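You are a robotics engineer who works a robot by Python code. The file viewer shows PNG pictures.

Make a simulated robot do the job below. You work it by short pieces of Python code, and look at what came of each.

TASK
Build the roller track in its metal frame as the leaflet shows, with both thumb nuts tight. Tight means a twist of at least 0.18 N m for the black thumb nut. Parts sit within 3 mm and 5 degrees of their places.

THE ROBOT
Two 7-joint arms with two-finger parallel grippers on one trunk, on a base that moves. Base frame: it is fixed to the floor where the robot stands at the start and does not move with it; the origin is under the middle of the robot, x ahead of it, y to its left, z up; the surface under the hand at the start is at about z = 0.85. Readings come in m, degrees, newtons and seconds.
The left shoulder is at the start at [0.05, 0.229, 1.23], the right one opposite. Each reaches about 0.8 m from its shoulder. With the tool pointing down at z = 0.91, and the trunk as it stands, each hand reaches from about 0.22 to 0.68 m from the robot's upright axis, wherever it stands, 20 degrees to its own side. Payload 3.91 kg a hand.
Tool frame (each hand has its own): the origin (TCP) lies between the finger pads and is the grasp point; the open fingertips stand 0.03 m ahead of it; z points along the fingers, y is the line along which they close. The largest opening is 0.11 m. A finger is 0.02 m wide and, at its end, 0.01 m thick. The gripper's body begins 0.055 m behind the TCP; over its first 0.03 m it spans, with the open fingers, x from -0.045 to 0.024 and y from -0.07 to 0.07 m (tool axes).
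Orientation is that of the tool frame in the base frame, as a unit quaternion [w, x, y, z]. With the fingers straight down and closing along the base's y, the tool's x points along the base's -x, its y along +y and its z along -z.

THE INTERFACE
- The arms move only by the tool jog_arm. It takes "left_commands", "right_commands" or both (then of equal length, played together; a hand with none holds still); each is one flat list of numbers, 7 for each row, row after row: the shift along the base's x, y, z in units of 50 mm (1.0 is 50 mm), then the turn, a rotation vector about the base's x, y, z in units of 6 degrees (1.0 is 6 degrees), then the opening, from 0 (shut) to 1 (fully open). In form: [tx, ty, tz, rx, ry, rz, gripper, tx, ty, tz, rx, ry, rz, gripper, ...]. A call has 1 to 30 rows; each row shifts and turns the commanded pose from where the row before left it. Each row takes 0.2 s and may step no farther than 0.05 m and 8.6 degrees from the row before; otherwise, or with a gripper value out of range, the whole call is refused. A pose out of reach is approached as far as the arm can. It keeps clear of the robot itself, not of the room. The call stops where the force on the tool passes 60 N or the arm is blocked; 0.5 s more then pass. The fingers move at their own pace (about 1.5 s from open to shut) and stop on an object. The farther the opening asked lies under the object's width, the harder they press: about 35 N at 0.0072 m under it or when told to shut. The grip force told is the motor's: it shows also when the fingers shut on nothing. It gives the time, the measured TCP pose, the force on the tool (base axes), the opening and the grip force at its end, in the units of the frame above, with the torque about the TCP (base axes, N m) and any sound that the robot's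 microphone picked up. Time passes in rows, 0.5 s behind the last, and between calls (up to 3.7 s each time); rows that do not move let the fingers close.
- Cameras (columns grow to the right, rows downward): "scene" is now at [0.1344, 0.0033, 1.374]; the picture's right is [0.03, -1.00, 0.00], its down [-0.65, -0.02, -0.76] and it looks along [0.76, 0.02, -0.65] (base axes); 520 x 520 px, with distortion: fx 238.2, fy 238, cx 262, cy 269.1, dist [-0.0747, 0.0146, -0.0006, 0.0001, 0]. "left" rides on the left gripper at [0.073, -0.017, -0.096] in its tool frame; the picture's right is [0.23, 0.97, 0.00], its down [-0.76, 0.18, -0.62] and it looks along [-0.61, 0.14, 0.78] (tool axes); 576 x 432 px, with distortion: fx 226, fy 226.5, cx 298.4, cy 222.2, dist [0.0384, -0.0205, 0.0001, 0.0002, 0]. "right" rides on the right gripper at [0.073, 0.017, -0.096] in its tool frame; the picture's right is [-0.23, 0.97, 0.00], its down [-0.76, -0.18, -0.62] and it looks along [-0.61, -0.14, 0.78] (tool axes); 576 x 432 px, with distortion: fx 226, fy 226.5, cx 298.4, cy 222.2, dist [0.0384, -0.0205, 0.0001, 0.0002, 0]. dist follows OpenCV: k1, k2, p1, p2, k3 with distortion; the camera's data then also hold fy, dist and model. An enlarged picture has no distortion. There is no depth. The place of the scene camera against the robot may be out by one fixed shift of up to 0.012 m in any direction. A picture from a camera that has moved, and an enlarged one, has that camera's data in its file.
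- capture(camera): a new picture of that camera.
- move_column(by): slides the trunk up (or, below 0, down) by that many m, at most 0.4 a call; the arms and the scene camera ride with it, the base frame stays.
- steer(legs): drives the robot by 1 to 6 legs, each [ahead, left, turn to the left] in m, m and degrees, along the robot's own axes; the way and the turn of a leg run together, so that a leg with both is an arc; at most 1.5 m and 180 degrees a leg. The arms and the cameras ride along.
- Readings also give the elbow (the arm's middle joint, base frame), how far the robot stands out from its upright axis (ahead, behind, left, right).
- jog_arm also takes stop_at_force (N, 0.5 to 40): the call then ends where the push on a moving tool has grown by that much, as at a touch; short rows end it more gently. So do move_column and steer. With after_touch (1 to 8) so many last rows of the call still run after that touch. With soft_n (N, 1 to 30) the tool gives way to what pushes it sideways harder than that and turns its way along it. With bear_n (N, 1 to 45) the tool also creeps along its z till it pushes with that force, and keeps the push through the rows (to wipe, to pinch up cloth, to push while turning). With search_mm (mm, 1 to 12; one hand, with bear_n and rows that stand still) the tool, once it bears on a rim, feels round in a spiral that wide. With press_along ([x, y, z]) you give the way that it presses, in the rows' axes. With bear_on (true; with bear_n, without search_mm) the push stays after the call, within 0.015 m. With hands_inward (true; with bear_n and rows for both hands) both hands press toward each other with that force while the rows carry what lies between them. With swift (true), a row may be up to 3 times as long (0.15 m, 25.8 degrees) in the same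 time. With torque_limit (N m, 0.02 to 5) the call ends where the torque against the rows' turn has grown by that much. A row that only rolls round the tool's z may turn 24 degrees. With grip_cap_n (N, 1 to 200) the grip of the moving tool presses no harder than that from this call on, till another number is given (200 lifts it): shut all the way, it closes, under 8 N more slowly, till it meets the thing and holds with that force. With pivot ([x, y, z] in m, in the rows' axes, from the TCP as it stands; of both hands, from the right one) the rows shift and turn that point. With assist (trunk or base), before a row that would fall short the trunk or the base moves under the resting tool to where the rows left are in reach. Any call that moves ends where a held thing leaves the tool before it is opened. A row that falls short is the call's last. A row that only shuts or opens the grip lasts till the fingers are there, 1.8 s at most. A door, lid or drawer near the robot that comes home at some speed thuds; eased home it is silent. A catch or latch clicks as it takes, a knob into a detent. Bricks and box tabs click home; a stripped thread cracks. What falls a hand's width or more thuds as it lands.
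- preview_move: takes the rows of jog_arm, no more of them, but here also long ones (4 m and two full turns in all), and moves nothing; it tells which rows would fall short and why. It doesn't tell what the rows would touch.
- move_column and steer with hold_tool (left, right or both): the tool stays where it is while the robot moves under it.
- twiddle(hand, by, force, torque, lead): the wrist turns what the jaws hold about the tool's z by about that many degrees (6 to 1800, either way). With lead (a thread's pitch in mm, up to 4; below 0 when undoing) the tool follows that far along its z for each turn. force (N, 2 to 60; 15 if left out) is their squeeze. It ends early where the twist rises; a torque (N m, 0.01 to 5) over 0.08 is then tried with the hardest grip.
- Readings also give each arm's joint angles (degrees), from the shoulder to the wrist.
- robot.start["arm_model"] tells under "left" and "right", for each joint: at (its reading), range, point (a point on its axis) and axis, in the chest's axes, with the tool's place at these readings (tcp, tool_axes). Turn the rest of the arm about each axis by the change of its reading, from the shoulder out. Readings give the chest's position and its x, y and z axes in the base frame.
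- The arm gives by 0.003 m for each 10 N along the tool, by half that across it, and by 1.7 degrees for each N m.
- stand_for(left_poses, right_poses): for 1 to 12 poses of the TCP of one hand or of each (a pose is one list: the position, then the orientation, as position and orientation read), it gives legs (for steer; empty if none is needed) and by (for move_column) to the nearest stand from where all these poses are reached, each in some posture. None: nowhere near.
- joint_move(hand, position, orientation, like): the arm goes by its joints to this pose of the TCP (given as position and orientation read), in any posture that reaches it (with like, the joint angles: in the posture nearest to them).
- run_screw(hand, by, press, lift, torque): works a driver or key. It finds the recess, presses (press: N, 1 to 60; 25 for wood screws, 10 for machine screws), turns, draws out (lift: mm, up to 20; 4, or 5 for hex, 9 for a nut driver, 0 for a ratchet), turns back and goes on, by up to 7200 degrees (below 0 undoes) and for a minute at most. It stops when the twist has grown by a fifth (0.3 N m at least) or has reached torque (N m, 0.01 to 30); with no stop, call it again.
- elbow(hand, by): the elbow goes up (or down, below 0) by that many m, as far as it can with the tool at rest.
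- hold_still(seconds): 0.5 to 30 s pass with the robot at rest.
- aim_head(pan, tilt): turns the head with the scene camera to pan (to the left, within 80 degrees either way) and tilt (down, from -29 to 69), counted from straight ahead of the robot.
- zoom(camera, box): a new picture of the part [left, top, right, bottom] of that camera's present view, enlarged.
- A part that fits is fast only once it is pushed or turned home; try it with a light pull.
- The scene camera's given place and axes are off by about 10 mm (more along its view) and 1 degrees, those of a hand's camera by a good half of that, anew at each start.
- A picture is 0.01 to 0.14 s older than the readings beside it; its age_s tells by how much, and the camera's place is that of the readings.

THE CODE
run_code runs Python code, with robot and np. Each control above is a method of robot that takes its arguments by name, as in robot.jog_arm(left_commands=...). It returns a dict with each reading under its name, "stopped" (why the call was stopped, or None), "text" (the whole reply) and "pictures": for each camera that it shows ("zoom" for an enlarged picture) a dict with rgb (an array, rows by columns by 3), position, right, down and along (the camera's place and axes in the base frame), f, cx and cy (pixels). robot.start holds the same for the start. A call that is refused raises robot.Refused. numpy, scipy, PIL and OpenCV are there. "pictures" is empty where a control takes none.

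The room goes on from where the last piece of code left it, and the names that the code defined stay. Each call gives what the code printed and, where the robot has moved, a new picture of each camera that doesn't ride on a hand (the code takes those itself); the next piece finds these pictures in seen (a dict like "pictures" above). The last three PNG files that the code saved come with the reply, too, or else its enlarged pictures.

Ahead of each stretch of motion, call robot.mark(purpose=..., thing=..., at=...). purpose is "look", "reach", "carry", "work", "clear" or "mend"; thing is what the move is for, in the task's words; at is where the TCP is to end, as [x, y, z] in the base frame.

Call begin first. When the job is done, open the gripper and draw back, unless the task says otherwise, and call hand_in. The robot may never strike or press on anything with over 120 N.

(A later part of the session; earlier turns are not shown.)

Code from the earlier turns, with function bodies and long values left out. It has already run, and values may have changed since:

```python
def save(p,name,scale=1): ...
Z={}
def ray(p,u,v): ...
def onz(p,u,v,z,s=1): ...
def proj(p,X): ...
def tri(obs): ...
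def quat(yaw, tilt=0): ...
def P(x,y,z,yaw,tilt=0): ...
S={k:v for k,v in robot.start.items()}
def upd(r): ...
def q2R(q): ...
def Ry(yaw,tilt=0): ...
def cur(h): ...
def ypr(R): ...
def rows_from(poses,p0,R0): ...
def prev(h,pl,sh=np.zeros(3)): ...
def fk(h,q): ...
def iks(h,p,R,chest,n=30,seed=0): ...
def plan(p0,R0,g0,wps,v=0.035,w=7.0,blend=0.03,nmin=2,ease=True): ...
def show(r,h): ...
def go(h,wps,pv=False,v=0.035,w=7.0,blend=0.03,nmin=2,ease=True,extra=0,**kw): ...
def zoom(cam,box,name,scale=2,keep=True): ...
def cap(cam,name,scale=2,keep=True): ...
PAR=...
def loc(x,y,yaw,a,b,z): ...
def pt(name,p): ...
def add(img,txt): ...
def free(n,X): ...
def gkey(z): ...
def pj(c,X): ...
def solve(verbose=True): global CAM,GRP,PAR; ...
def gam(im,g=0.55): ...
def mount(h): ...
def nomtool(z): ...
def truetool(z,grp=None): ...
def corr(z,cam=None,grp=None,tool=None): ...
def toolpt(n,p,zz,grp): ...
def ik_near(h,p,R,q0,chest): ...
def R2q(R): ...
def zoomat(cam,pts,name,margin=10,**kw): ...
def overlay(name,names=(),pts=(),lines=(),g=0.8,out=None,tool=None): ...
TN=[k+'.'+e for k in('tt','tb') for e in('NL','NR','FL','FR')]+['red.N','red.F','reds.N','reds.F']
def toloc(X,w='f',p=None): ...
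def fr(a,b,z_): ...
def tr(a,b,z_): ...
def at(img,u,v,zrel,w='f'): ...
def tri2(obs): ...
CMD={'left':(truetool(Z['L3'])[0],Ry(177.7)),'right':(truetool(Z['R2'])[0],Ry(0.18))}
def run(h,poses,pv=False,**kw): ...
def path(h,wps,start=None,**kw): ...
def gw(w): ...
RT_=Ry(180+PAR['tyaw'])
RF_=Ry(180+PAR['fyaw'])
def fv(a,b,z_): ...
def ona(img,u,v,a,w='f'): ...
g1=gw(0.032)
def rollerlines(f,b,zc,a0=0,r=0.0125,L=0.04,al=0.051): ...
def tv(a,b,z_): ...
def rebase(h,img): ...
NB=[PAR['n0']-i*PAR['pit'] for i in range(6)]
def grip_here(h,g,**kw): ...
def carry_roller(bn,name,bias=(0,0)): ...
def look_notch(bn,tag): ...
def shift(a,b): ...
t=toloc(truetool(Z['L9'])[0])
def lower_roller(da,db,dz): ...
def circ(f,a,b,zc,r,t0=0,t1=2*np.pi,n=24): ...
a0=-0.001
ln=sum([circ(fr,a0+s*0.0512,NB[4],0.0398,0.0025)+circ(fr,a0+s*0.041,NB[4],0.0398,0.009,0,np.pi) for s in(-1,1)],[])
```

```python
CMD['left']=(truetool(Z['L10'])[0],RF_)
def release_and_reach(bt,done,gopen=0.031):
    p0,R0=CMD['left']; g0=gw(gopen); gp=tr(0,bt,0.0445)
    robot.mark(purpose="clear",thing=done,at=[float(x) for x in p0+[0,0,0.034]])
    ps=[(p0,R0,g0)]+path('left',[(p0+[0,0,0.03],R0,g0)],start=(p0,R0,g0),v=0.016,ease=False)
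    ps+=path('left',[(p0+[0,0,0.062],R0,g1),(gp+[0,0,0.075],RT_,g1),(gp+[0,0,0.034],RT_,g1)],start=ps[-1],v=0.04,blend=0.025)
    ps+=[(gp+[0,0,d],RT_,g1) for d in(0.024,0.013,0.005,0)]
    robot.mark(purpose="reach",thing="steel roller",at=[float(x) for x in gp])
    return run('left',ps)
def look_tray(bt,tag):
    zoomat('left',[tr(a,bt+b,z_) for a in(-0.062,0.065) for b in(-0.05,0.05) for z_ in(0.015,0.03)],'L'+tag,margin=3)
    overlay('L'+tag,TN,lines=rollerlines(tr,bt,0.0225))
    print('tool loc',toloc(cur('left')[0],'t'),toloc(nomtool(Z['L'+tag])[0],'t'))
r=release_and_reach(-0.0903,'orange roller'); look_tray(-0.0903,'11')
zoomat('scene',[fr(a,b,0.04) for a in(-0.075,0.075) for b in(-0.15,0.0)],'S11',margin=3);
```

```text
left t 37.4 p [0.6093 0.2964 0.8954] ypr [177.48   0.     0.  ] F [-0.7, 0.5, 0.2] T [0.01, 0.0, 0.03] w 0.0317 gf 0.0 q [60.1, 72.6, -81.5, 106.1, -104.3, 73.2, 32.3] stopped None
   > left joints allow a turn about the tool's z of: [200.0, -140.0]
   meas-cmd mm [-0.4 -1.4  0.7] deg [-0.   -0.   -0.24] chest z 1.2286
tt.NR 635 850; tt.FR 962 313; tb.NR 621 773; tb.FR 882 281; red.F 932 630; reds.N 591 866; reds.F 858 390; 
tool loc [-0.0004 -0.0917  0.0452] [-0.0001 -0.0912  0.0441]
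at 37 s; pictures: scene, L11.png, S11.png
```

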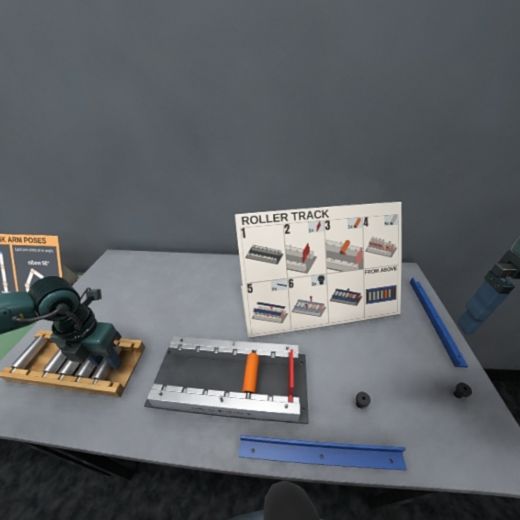

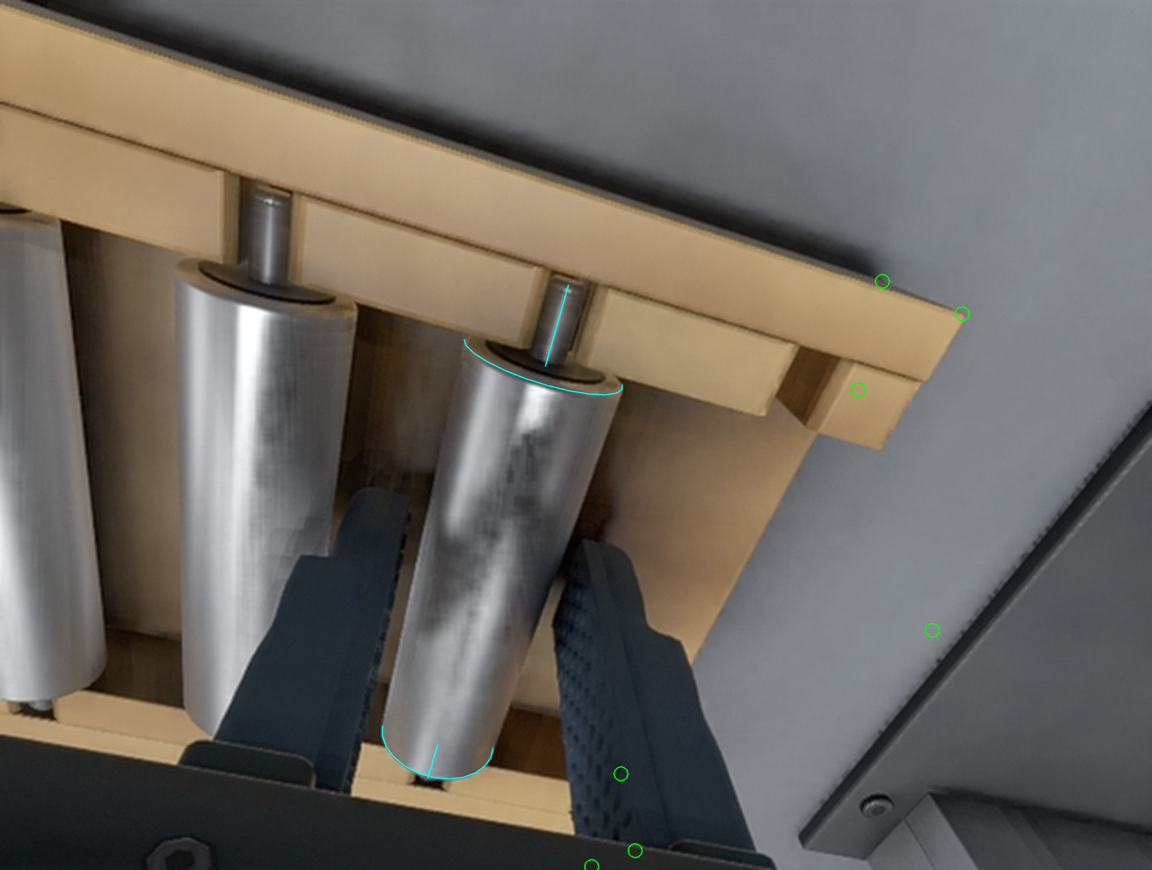

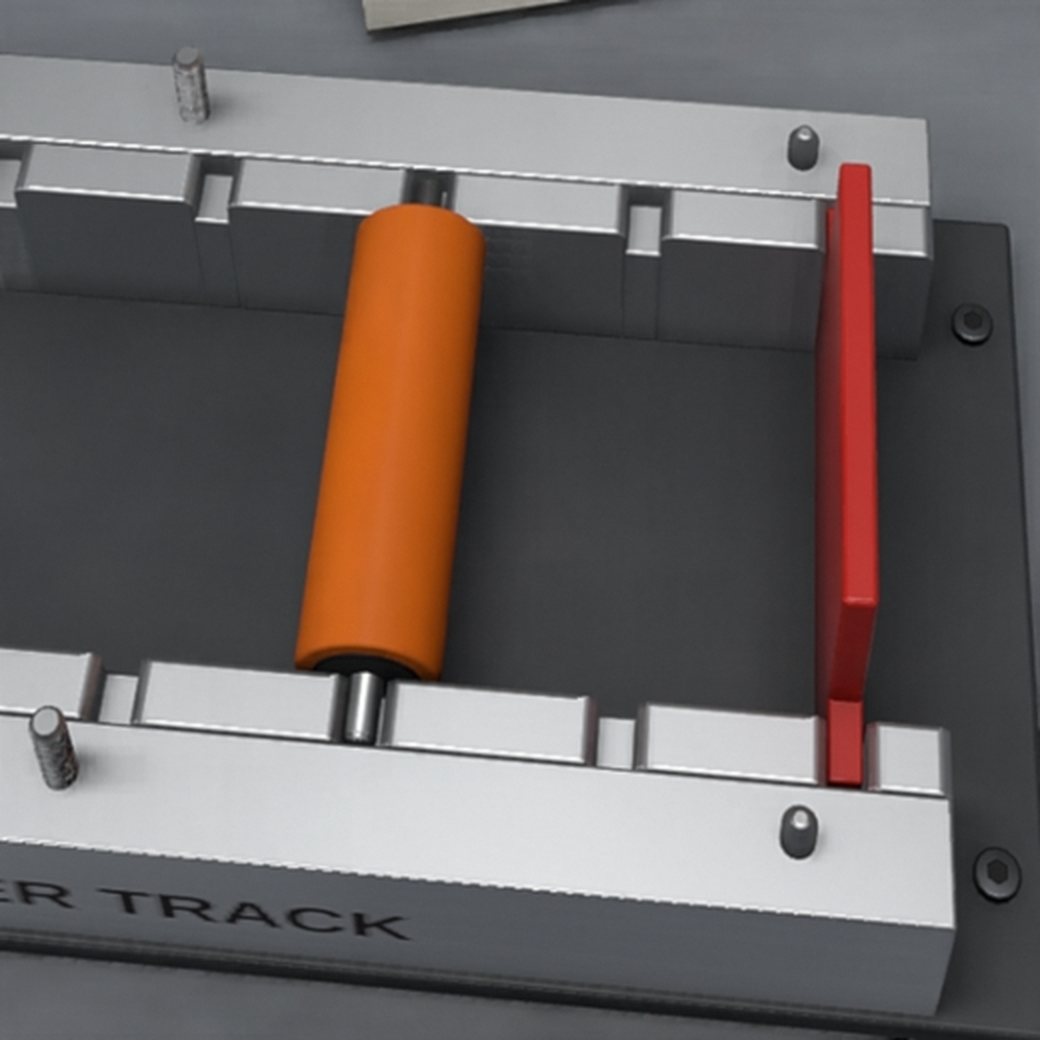

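```python
def grip_carry(db,bn,tag,bias=(0,0)):
    p0,R0=CMD['left']
    r=run('left',[(p0+tv(0,db,0) if abs(db)>1e-4 else p0,R0,0)]+([(p0+tv(0,db,0),R0,0)] if abs(db)>1e-4 else []))
    assert not r['stopped'] and 0.021<S['left_gripper_width']<0.027
    r=carry_roller(bn,'steel roller',bias); look_notch(bn,tag)
grip_carry(0.0,NB[5],'12')
```

```text
left t 37.9 p [0.6093 0.2965 0.8953] ypr [177.48   0.     0.  ] F [0.8, 0.6, 0.4] T [0.01, 0.01, 0.0] w 0.0236 gf 34.9 q [60.0, 72.6, -81.5, 106.1, -104.4, 73.2, 32.3] stopped None
   > left joints allow a turn about the tool's z of: [200.0, -140.0]
   meas-cmd mm [-0.4 -1.3  0.6] deg [-0.   -0.   -0.24] chest z 1.2286
left t 41.3 p [ 0.5952 -0.0747  0.9309] ypr [177.48   0.     0.  ] F [0.5, 0.0, -1.1] T [0.0, -0.01, -0.03] w 0.0236 gf 35.3 q [67.7, 16.4, -85.3, 102.6, -111.3, 92.8, 82.2] stopped None
   > left joints allow a turn about the tool's z of: [260.0, -100.0]
   meas-cmd mm [ 0.8 -3.2 -1.3] deg [-0.  -0.  -0.2] chest z 1.2279
base.NR 628 675; base.FR 882 205; wo.NR 590 748; wo.FR 883 208; ws.NR 613 707; ws.FR 820 323; wi.NR 627 682; wi.FR 791 378; pin.NR 524 733; pin.FR 736 243; scr.NR 632 627; scr.FR 795 310; stud.N 42 678; notch.N4 112 561; notch.N5 280 596; notch.N6 437 628; notch.F4 57 159; notch.F5 304 230; notch.F6 525 295; 
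base.NR 976 974; base.FR 927 146; wo.NR 873 857; wo.FR 844 36; ws.NR 868 726; ws.FR 847 123; wi.NR 866 657; wi.FR 849 174; pin.NR 716 746; pin.FR 720 50; scr.NR 916 803; scr.FR 890 243; notch.N4 29 601; notch.N5 278 622; notch.N6 530 644; notch.F4 117 138; notch.F5 336 154; notch.F6 556 171; 
tool loc [ 0.0009 -0.0932  0.0807] [ 0.0008 -0.0923  0.0804]
at 41 s; pictures: scene, L12.png, S12.png
```

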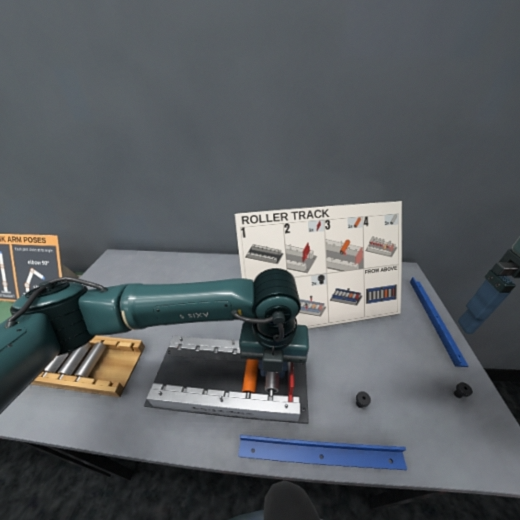

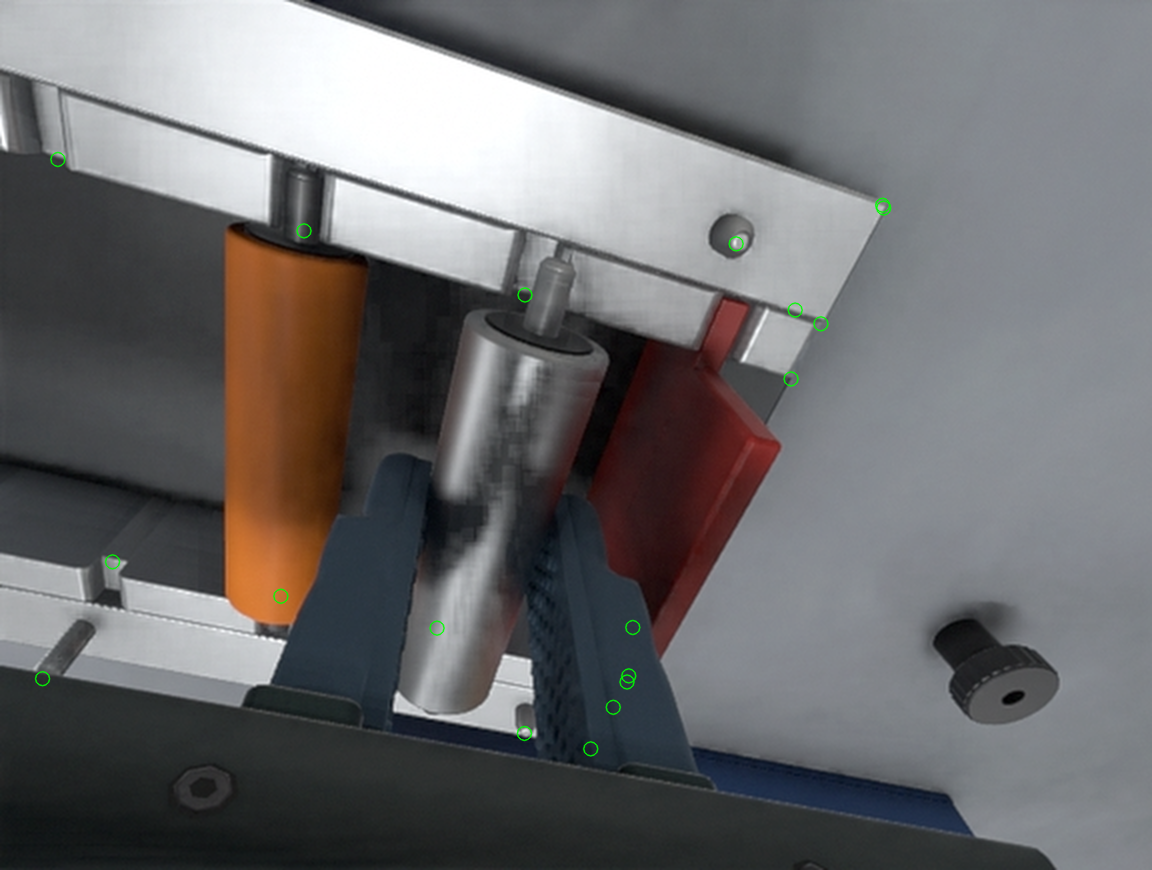

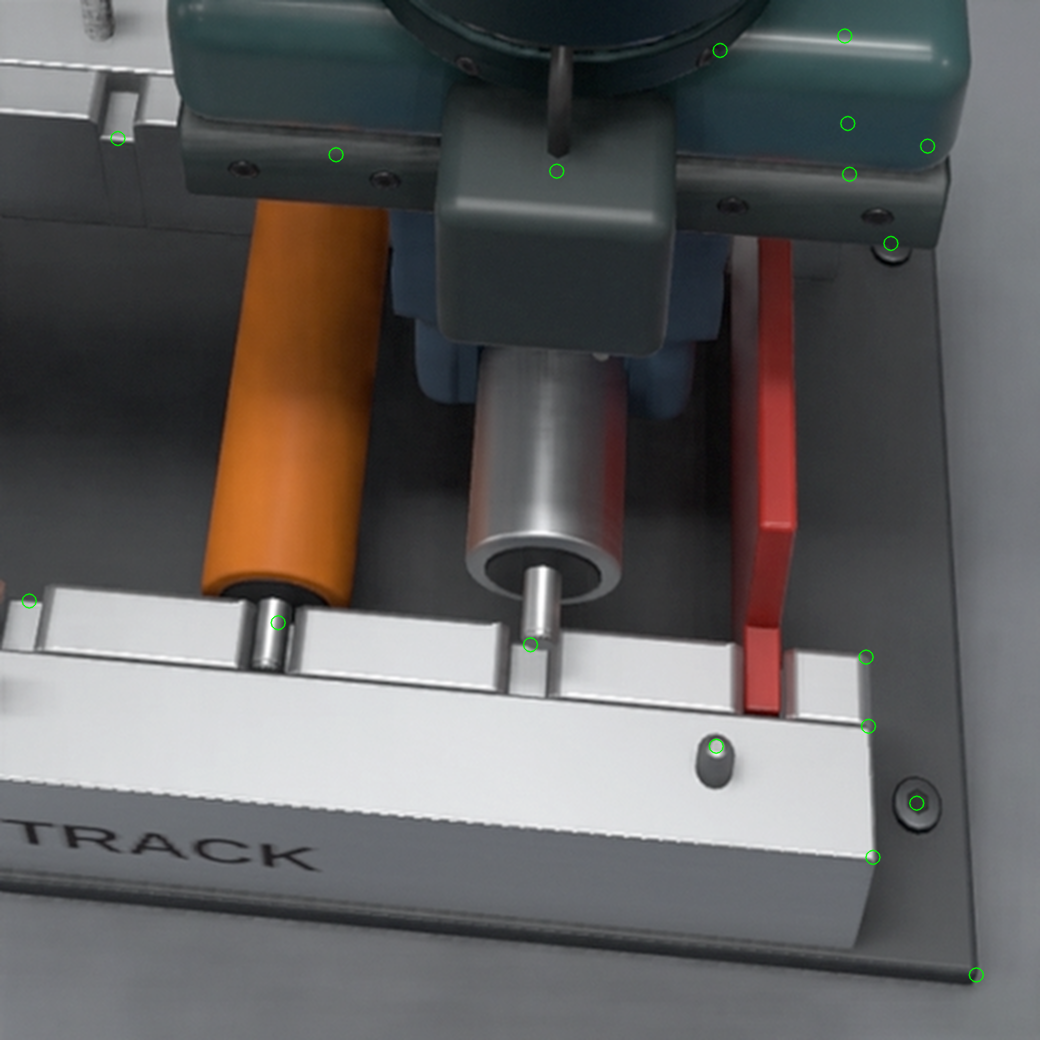

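```python
def measure_roller(tag,fe,ff,ne,nf,fn,nn):
    t=toloc(truetool(Z['L'+tag])[0]); zc=t[2]-0.022
    A=[at('L'+tag,*fe,zc),at('L'+tag,*ff,zc),at('S'+tag,*ne,zc),at('S'+tag,*nf,zc)]
    Nf=(at('L'+tag,*fn[0],PAR['zw'])+at('L'+tag,*fn[1],PAR['zw']))/2; Nn=(at('S'+tag,*nn[0],PAR['zw'])+at('S'+tag,*nn[1],PAR['zw']))/2
    print('tool',t,'\nroller',*A,'\nnotch',Nf,Nn)
    daF=(Nf[0]-0.0524)-((A[0][0]-0.0512)+(A[1][0]-0.0411))/2; daN=(Nn[0]+0.0524)-((A[2][0]+0.0512)+(A[3][0]+0.0411))/2
    dbF=Nf[1]-A[0][1]; dbN=Nn[1]-A[2][1]
    print('da',daF,daN,'db',dbF,dbN); return (2*daF+daN)/3,(dbF+dbN)/2,zc-0.0398
da,db,dz=measure_roller('12',(558,263),(543,329),(540,636),(542,575),[(516,229),(576,246)],[(496,691),(559,697)])
print(da,db,dz)
assert abs(da)<0.003 and abs(db)<0.004
r=lower_roller(da,db,dz+0.0012); look_notch(NB[5],'13')
```

```text
tool [ 0.0008 -0.0923  0.0804] 
roller [ 0.0516 -0.092   0.0584] [ 0.0418 -0.0926  0.0584] [-0.0493 -0.0917  0.0584] [-0.0401 -0.0915  0.0584] 
notch [ 0.0529 -0.0906  0.0437] [-0.0524 -0.0901  0.0437]
da -4.093855759694162e-05 -0.0014726217657809078 db 0.0014036583538009212 0.0016127880455342886
-0.0005181662936582636 0.0015082231996676049 0.018570163617481282
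left t 43.1 p [ 0.5939 -0.0725  0.9106] ypr [177.48   0.     0.11] F [-0.4, -1.0, -0.2] T [-0.05, -0.01, -0.04] w 0.0236 gf 35.0 q [66.0, 16.8, -86.7, 101.7, -113.2, 90.7, 81.3] stopped None
   > left joints allow a turn about the tool's z of: [260.0, -110.0]
   meas-cmd mm [-0.1 -2.5 -1.9] deg [-0.11  0.   -0.2 ] chest z 1.2279
tool loc [-0.0005 -0.0911  0.0604]
base.NR 601 636; base.FR 858 201; wo.NR 568 712; wo.FR 877 206; ws.NR 590 676; ws.FR 807 321; wi.NR 604 653; wi.FR 774 374; pin.NR 506 702; pin.FR 730 243; scr.NR 606 594; scr.FR 769 302; stud.N 42 659; notch.N4 112 544; notch.N5 274 575; notch.N6 423 603; notch.F4 40 158; notch.F5 290 229; notch.F6 511 292; 
base.NR 975 974; base.FR 926 146; wo.NR 871 857; wo.FR 843 35; ws.NR 867 726; ws.FR 846 123; wi.NR 865 657; wi.FR 848 174; pin.NR 715 746; pin.FR 719 50; scr.NR 915 803; scr.FR 890 243; notch.N4 28 601; notch.N5 277 622; notch.N6 529 644; notch.F4 117 138; notch.F5 335 154; notch.F6 555 171; 
tool loc [-0.0005 -0.0911  0.0604] [-0.0003 -0.0904  0.0607]
at 43 s; pictures: scene, L13.png, S13.png
```

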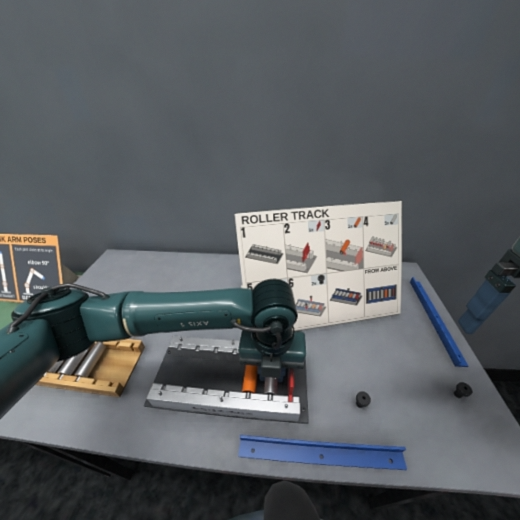

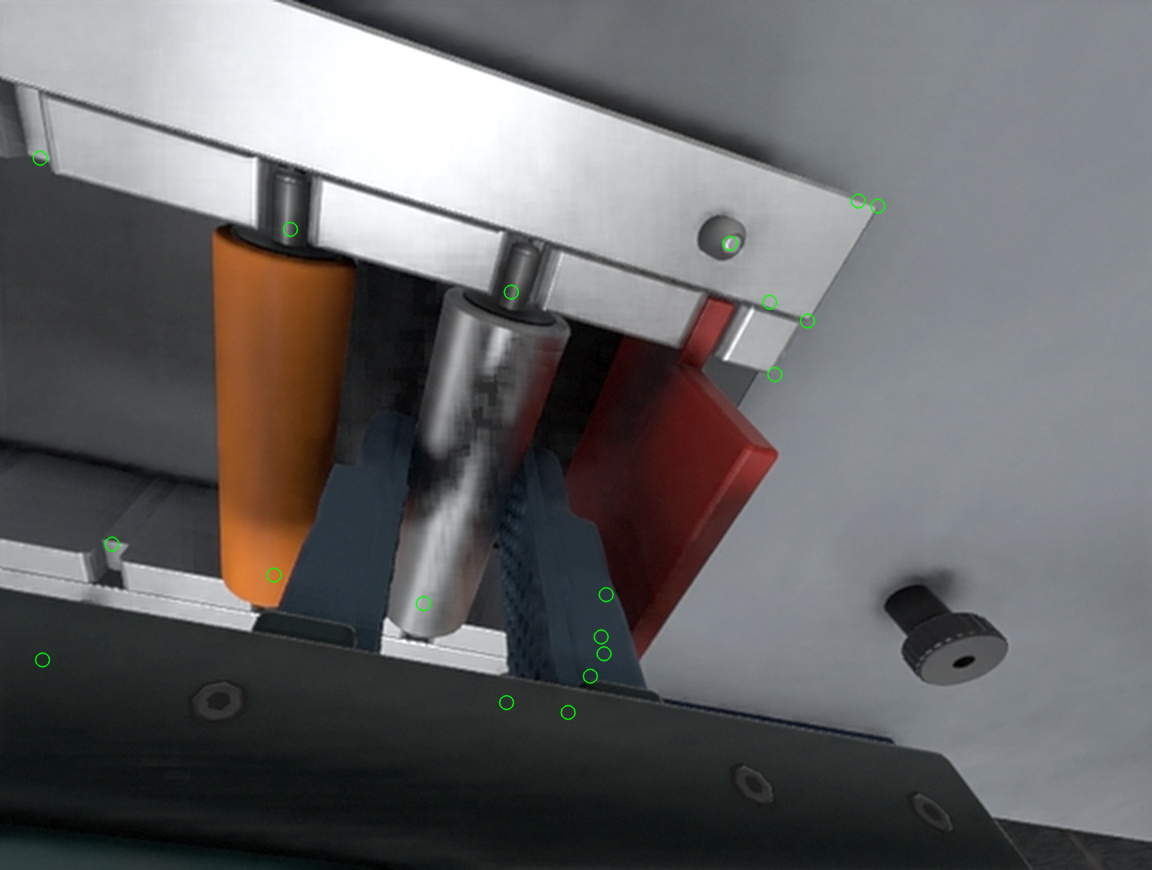

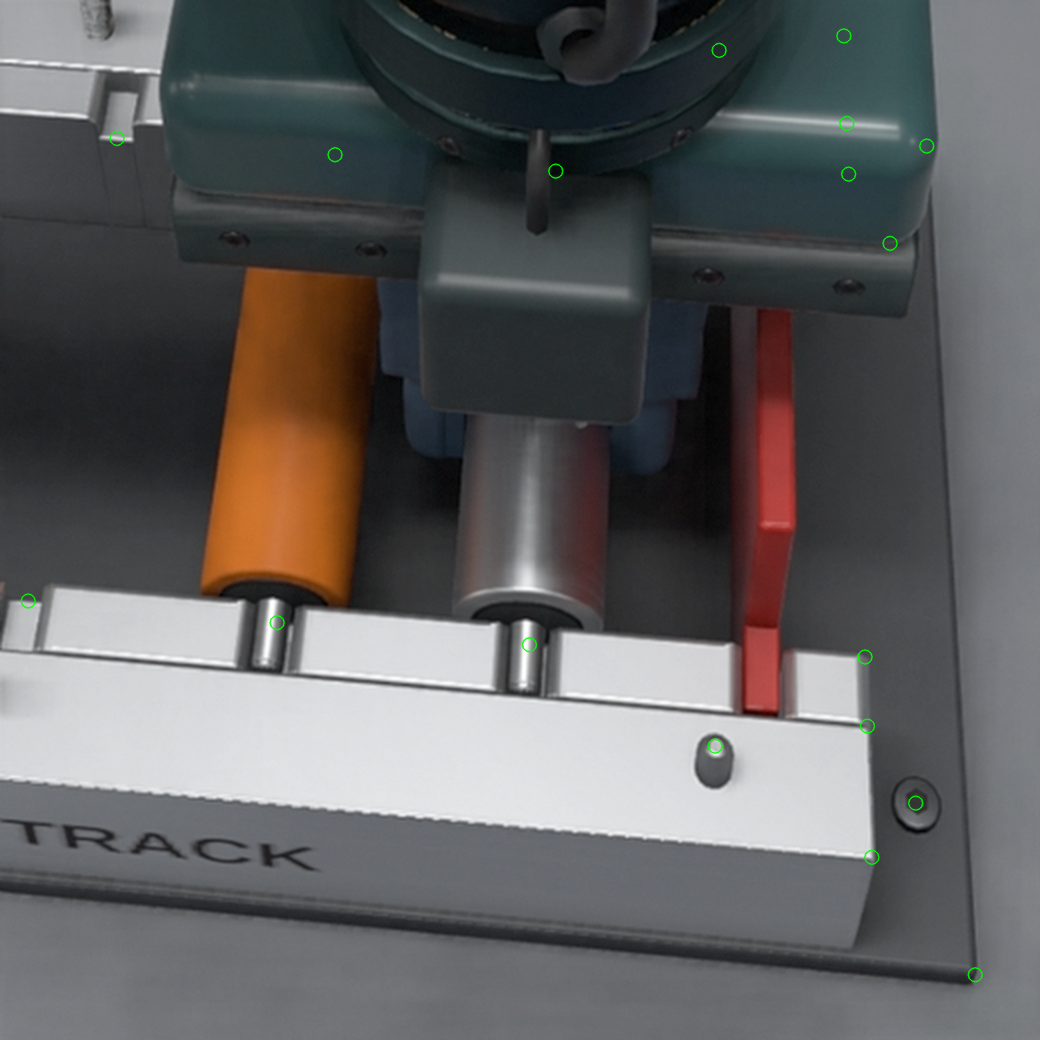

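```python
CMD['left']=(CMD['left'][0]+fv(0,-0.001,-0.0005),RF_)
def fetch(bt,bn,tag,bias=(0,0),gopen=0.030):
    r=release_and_reach(bt,'steel roller',gopen); assert not r['stopped']
    zz=zoomat('left',[tr(a,bt+b,z_) for a in(-0.062,0.065) for b in(-0.05,0.05) for z_ in(0.015,0.03)],'T'+tag,margin=3)
    overlay('T'+tag,TN,lines=rollerlines(tr,bt,0.0225))
    e=toloc(nomtool(zz)[0],'t')-[0,bt,0.0445]; print('grasp error mm',e*1000,'F',S['left_ft_force'])
    assert abs(e[1])<0.003 and abs(e[2])<0.003 and np.linalg.norm(S['left_ft_force'])<4
    grip_carry(-e[1] if abs(e[1])>0.0015 else 0.0,bn,tag,bias)
fetch(-0.0483,NB[3],'14',bias=(-0.0005,0.0005))
```

```text
left t 48.3 p [0.6118 0.3396 0.8946] ypr [177.48  -0.22   0.23] F [-0.1, 0.1, 0.1] T [0.02, 0.03, 0.04] w 0.0319 gf 0.1 q [56.9, 75.3, -77.9, 101.2, -102.0, 72.2, 24.2] stopped None
   > left joints allow a turn about the tool's z of: [190.0, -140.0]
   meas-cmd mm [ 0.4 -0.1 -0.1] deg [-0.22  0.23 -0.24] chest z 1.2306
tb.NR 765 798; tb.FR 1098 342; reds.F 1136 467; 
grasp error mm [ 0.8731 -1.0705 -0.2053] F [-0.1, 0.1, 0.1]
left t 49.1 p [0.6115 0.339  0.8943] ypr [177.48  -0.23   0.12] F [1.3, 2.2, 0.6] T [0.05, -0.02, 0.01] w 0.0238 gf 35.3 q [56.9, 75.4, -77.9, 101.2, -102.1, 72.2, 24.2] stopped None
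   > left joints allow a turn about the tool's z of: [190.0, -140.0]
   meas-cmd mm [ 0.1 -0.7 -0.4] deg [-0.11  0.23 -0.24] chest z 1.2306
left t 52.3 p [0.5974 0.0118 0.9317] ypr [177.59   0.12   0.11] F [0.3, 0.0, -0.6] T [0.04, 0.02, -0.01] w 0.0238 gf 34.8 q [65.6, 31.8, -82.6, 111.8, -111.4, 92.2, 75.7] stopped None
   > left joints allow a turn about the tool's z of: [250.0, -110.0]
   meas-cmd mm [ 0.  -1.  -0.5] deg [-0.12 -0.11 -0.09] chest z 1.2278
base.NR 819 718; wo.NR 820 793; ws.NR 856 756; wi.NR 877 734; wi.FR 1126 479; pin.NR 781 782; pin.FR 1144 377; scr.NR 840 675; scr.FR 1073 400; stud.N 382 739; stud.F 524 182; notch.N2 103 562; notch.N3 271 596; notch.N4 426 628; notch.N5 571 658; notch.N6 705 685; notch.F2 55 160; notch.F3 299 231; notch.F4 518 295; notch.F5 715 353; notch.F6 895 405; 
pin.FL 17 11; stud.N 465 686; stud.F 605 22; notch.N2 64 596; notch.N3 302 616; notch.N4 544 637; notch.N5 788 659; notch.N6 1036 681; notch.F1 3 136; notch.F2 210 151; notch.F3 419 167; notch.F4 631 183; notch.F5 845 199; 
tool loc [-0.0004 -0.0067  0.0815] [ 0.     -0.0059  0.0813]
at 52 s; pictures: scene, T14.png, L14.png, S14.png
```

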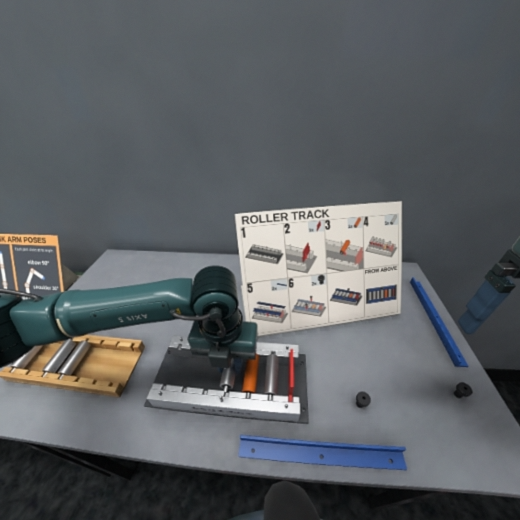

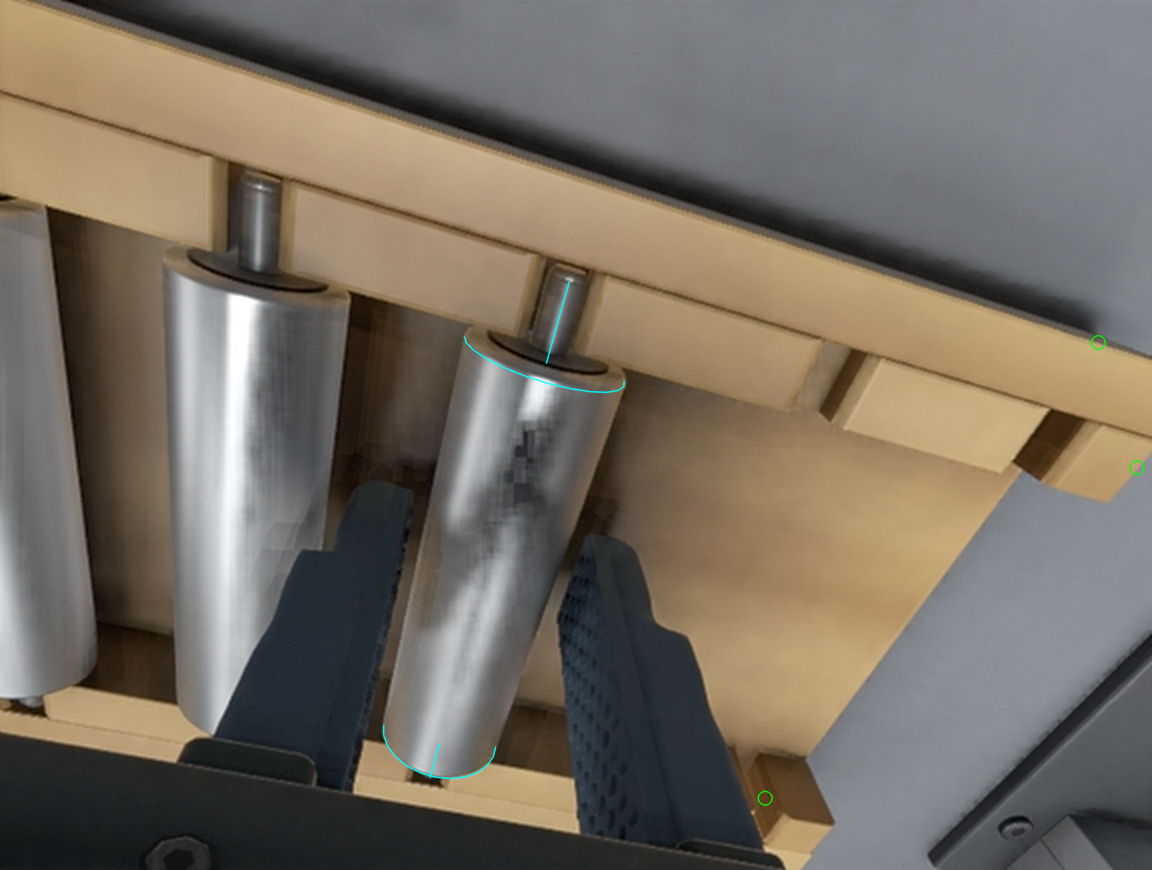

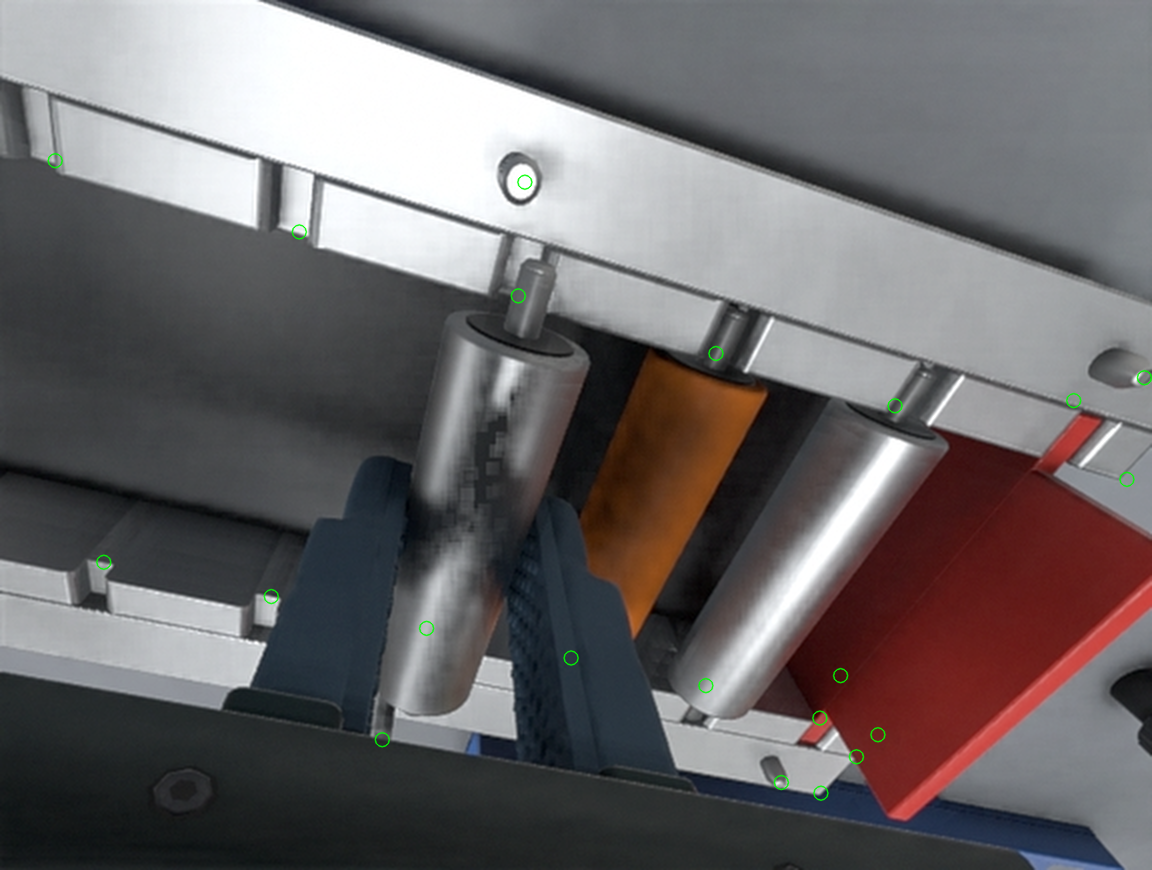

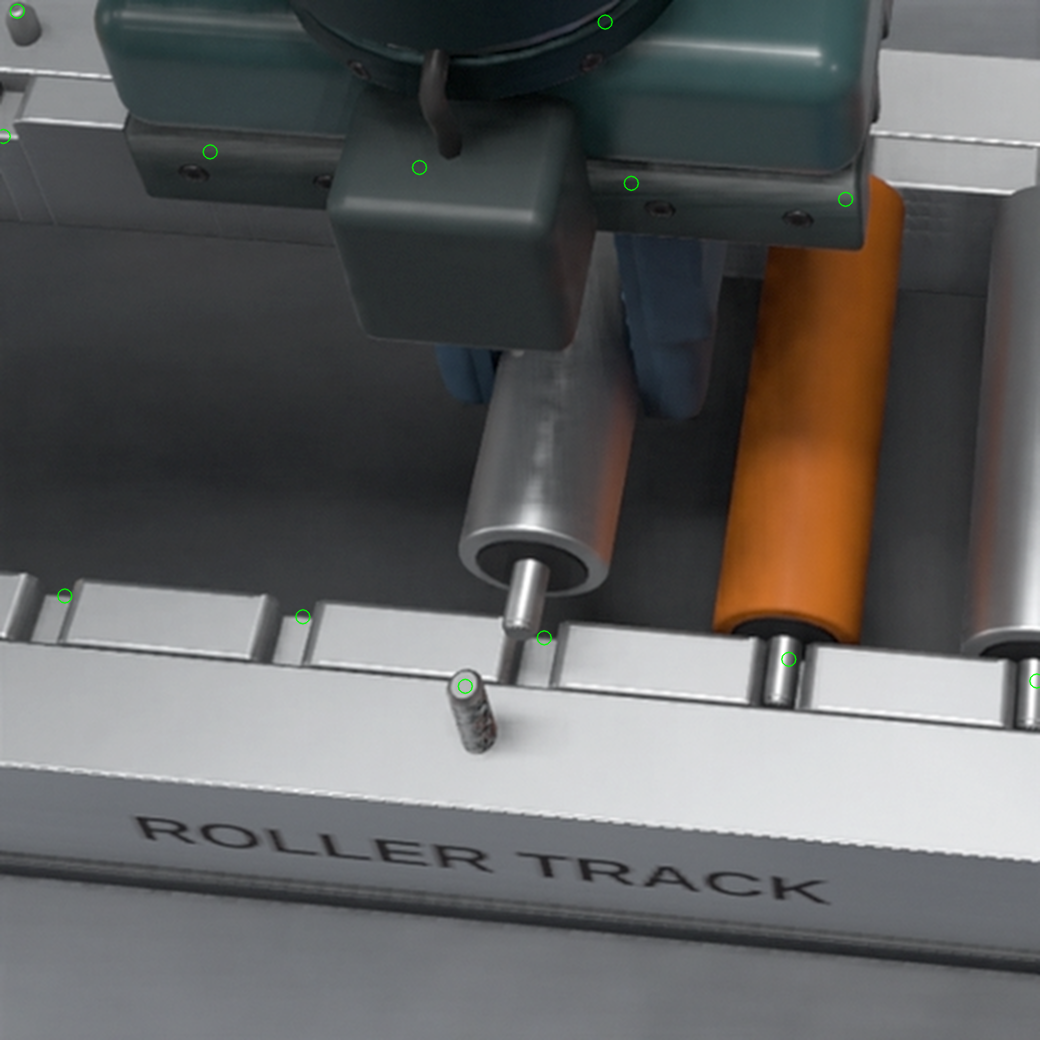

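```python
add('L14','stud.F 521 182;notch.F3 296 231;notch.N2 101 563;pin.NR 779 782;wo.NR 818 793;wi.FR 1124 479')
add('S14','stud.N 465 686;pin.FL 17 11;notch.N2 62 596;notch.N3 300 617;notch.N4 542 638'); solve(False)
da,db,dz=measure_roller('14',(539,267),(524,332),(517,631),(531,568),[(503,234),(560,250)],[(498,681),(558,686)])
print(da,db,dz)
assert abs(da)<0.003 and abs(db)<0.004
r=lower_roller(da,db,dz+0.0012); look_notch(NB[3],'15')
```

```text
tool [ 0.0002 -0.0064  0.0812] 
roller [ 0.0509 -0.0063  0.0592] [ 0.0412 -0.0069  0.0592] [-0.0503 -0.0059  0.0592] [-0.0403 -0.0062  0.0592] 
notch [ 0.0522 -0.0058  0.0437] [-0.0522 -0.0064  0.0437]
da -5.954503862945493e-05 -0.000622346315297586 db 0.0005002797835884382 -0.00048158907610996223
-0.0002471454641854986 9.345353739238001e-06 0.019420365273614758
left t 54.0 p [0.597  0.0132 0.9122] ypr [177.48   0.     0.11] F [-0.5, 0.0, -1.1] T [-0.03, 0.02, 0.04] w 0.0238 gf 35.1 q [63.8, 31.9, -83.9, 110.6, -113.6, 90.1, 74.9] stopped None
   > left joints allow a turn about the tool's z of: [250.0, -110.0]
   meas-cmd mm [-0.1  0.4  0.6] deg [-0.11  0.   -0.2 ] chest z 1.2278
tool loc [-0.0009 -0.0053  0.0619]
base.NR 775 669; base.FR 1129 300; wo.NR 781 745; ws.NR 815 714; ws.FR 1140 423; wi.NR 837 695; wi.FR 1093 465; pin.NR 746 739; pin.FR 1127 372; scr.NR 796 632; scr.FR 1029 384; stud.N 372 707; stud.F 515 178; notch.N2 107 540; notch.N3 267 570; notch.N4 414 599; notch.N5 550 625; notch.N6 676 649; notch.F2 40 157; notch.F3 286 227; notch.F4 504 290; notch.F5 697 345; notch.F6 869 395; 
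pin.FL 16 11; stud.N 464 686; stud.F 604 22; notch.N2 63 596; notch.N3 301 617; notch.N4 542 638; notch.N5 787 659; notch.N6 1035 681; notch.F1 1 136; notch.F2 208 152; notch.F3 418 167; notch.F4 630 183; notch.F5 844 199; 
tool loc [-0.0009 -0.0053  0.0619] [-0.0012 -0.0053  0.0617]
at 54 s; pictures: scene, L15.png, S15.png
```

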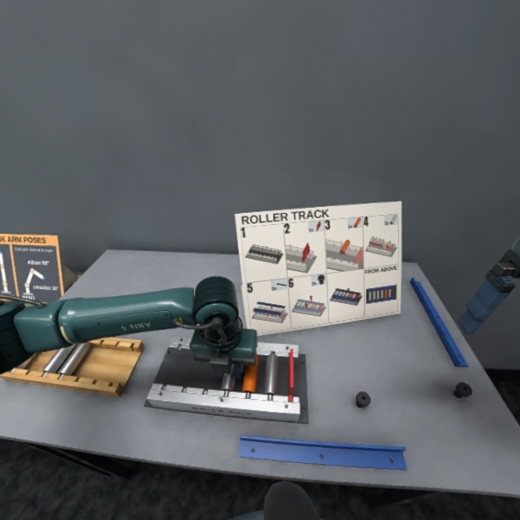

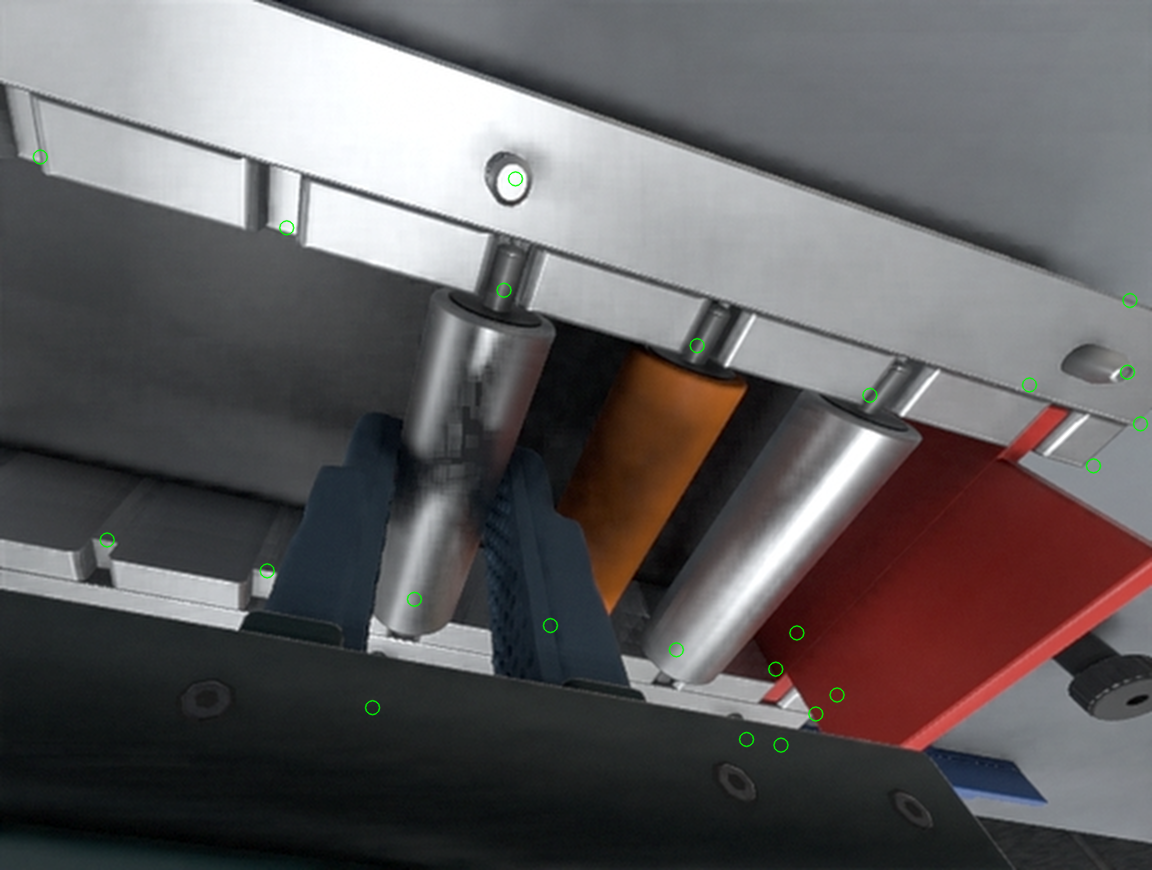

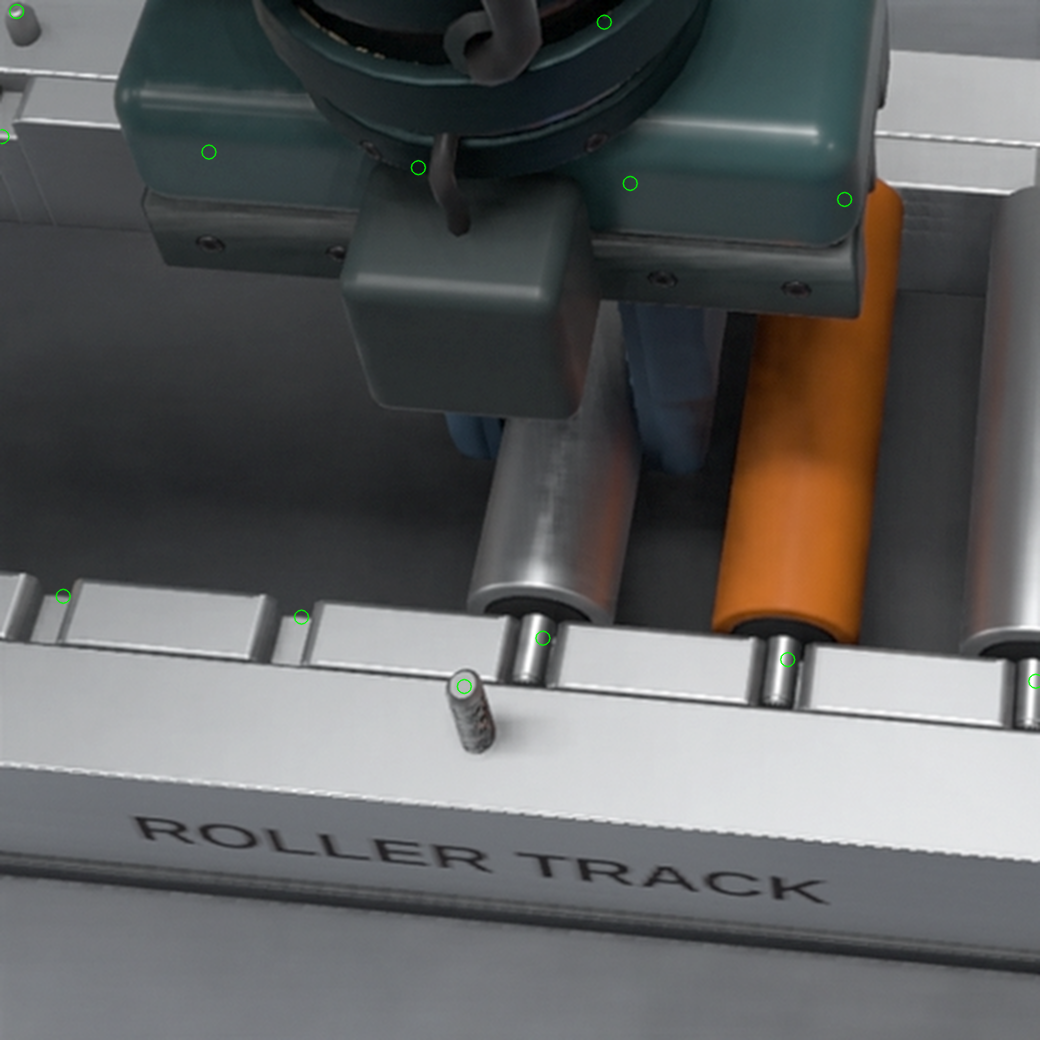

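```python
fetch(-0.0058,NB[2],'16',bias=(0.0,0.0))
```

```text
left t 58.9 p [0.6134 0.3835 0.896 ] ypr [177.48   0.12   0.23] F [0.0, 0.5, -0.5] T [-0.02, -0.02, 0.03] w 0.032 gf 0.1 q [59.2, 78.0, -80.3, 95.7, -98.4, 70.2, 16.0] stopped None
   > left joints allow a turn about the tool's z of: [180.0, -150.0]
   meas-cmd mm [0.3 1.3 1.2] deg [-0.23 -0.11 -0.24] chest z 1.2282
tb.NR 883 824; 
grasp error mm [0.0461 1.4567 1.2392] F [0.0, 0.5, -0.5]
left t 59.5 p [0.6135 0.3831 0.896 ] ypr [177.48   0.12   0.23] F [0.2, -0.9, -1.6] T [0.01, -0.01, 0.01] w 0.0238 gf 34.7 q [59.2, 78.0, -80.3, 95.7, -98.4, 70.2, 16.0] stopped None
   > left joints allow a turn about the tool's z of: [180.0, -150.0]
   meas-cmd mm [0.4 0.9 1.2] deg [-0.23 -0.11 -0.24] chest z 1.2282
left t 62.7 p [0.6008 0.0528 0.9327] ypr [177.48   0.12   0.11] F [-0.9, -0.1, -1.2] T [0.0, 0.0, 0.0] w 0.0238 gf 35.2 q [65.1, 39.0, -81.4, 114.3, -110.5, 91.0, 71.0] stopped None
   > left joints allow a turn about the tool's z of: [250.0, -110.0]
   meas-cmd mm [ 1.2 -1.4  0.4] deg [-0.12 -0.11 -0.2 ] chest z 1.2276
base.NL 15 567; base.NR 936 752; wo.NL 8 660; wo.NR 952 830; ws.NR 992 795; wi.NR 1017 774; pin.NL 86 670; pin.NR 921 821; scr.NL 26 512; scr.NR 963 711; stud.N 548 784; stud.F 794 279; notch.N1 107 576; notch.N2 277 611; notch.N3 436 643; notch.N4 583 672; notch.N5 721 700; notch.N6 849 726; notch.F1 53 171; notch.F2 302 243; notch.F3 525 307; notch.F4 726 365; notch.F5 909 417; notch.F6 1075 465; 
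base.FL 134 98; wo.FL 174 4; ws.FL 139 83; wi.FL 119 129; pin.NL 3 666; pin.FL 262 32; scr.FL 127 192; stud.N 707 703; stud.F 846 42; notch.N1 74 593; notch.N2 308 613; notch.N3 545 634; notch.N4 785 655; notch.N5 1028 676; notch.F1 247 156; notch.F2 453 171; notch.F3 661 187; notch.F4 872 203; 
tool loc [0.0013 0.0344 0.0824] [0.0021 0.0339 0.0815]
at 63 s; pictures: scene, T16.png, L16.png, S16.png
```

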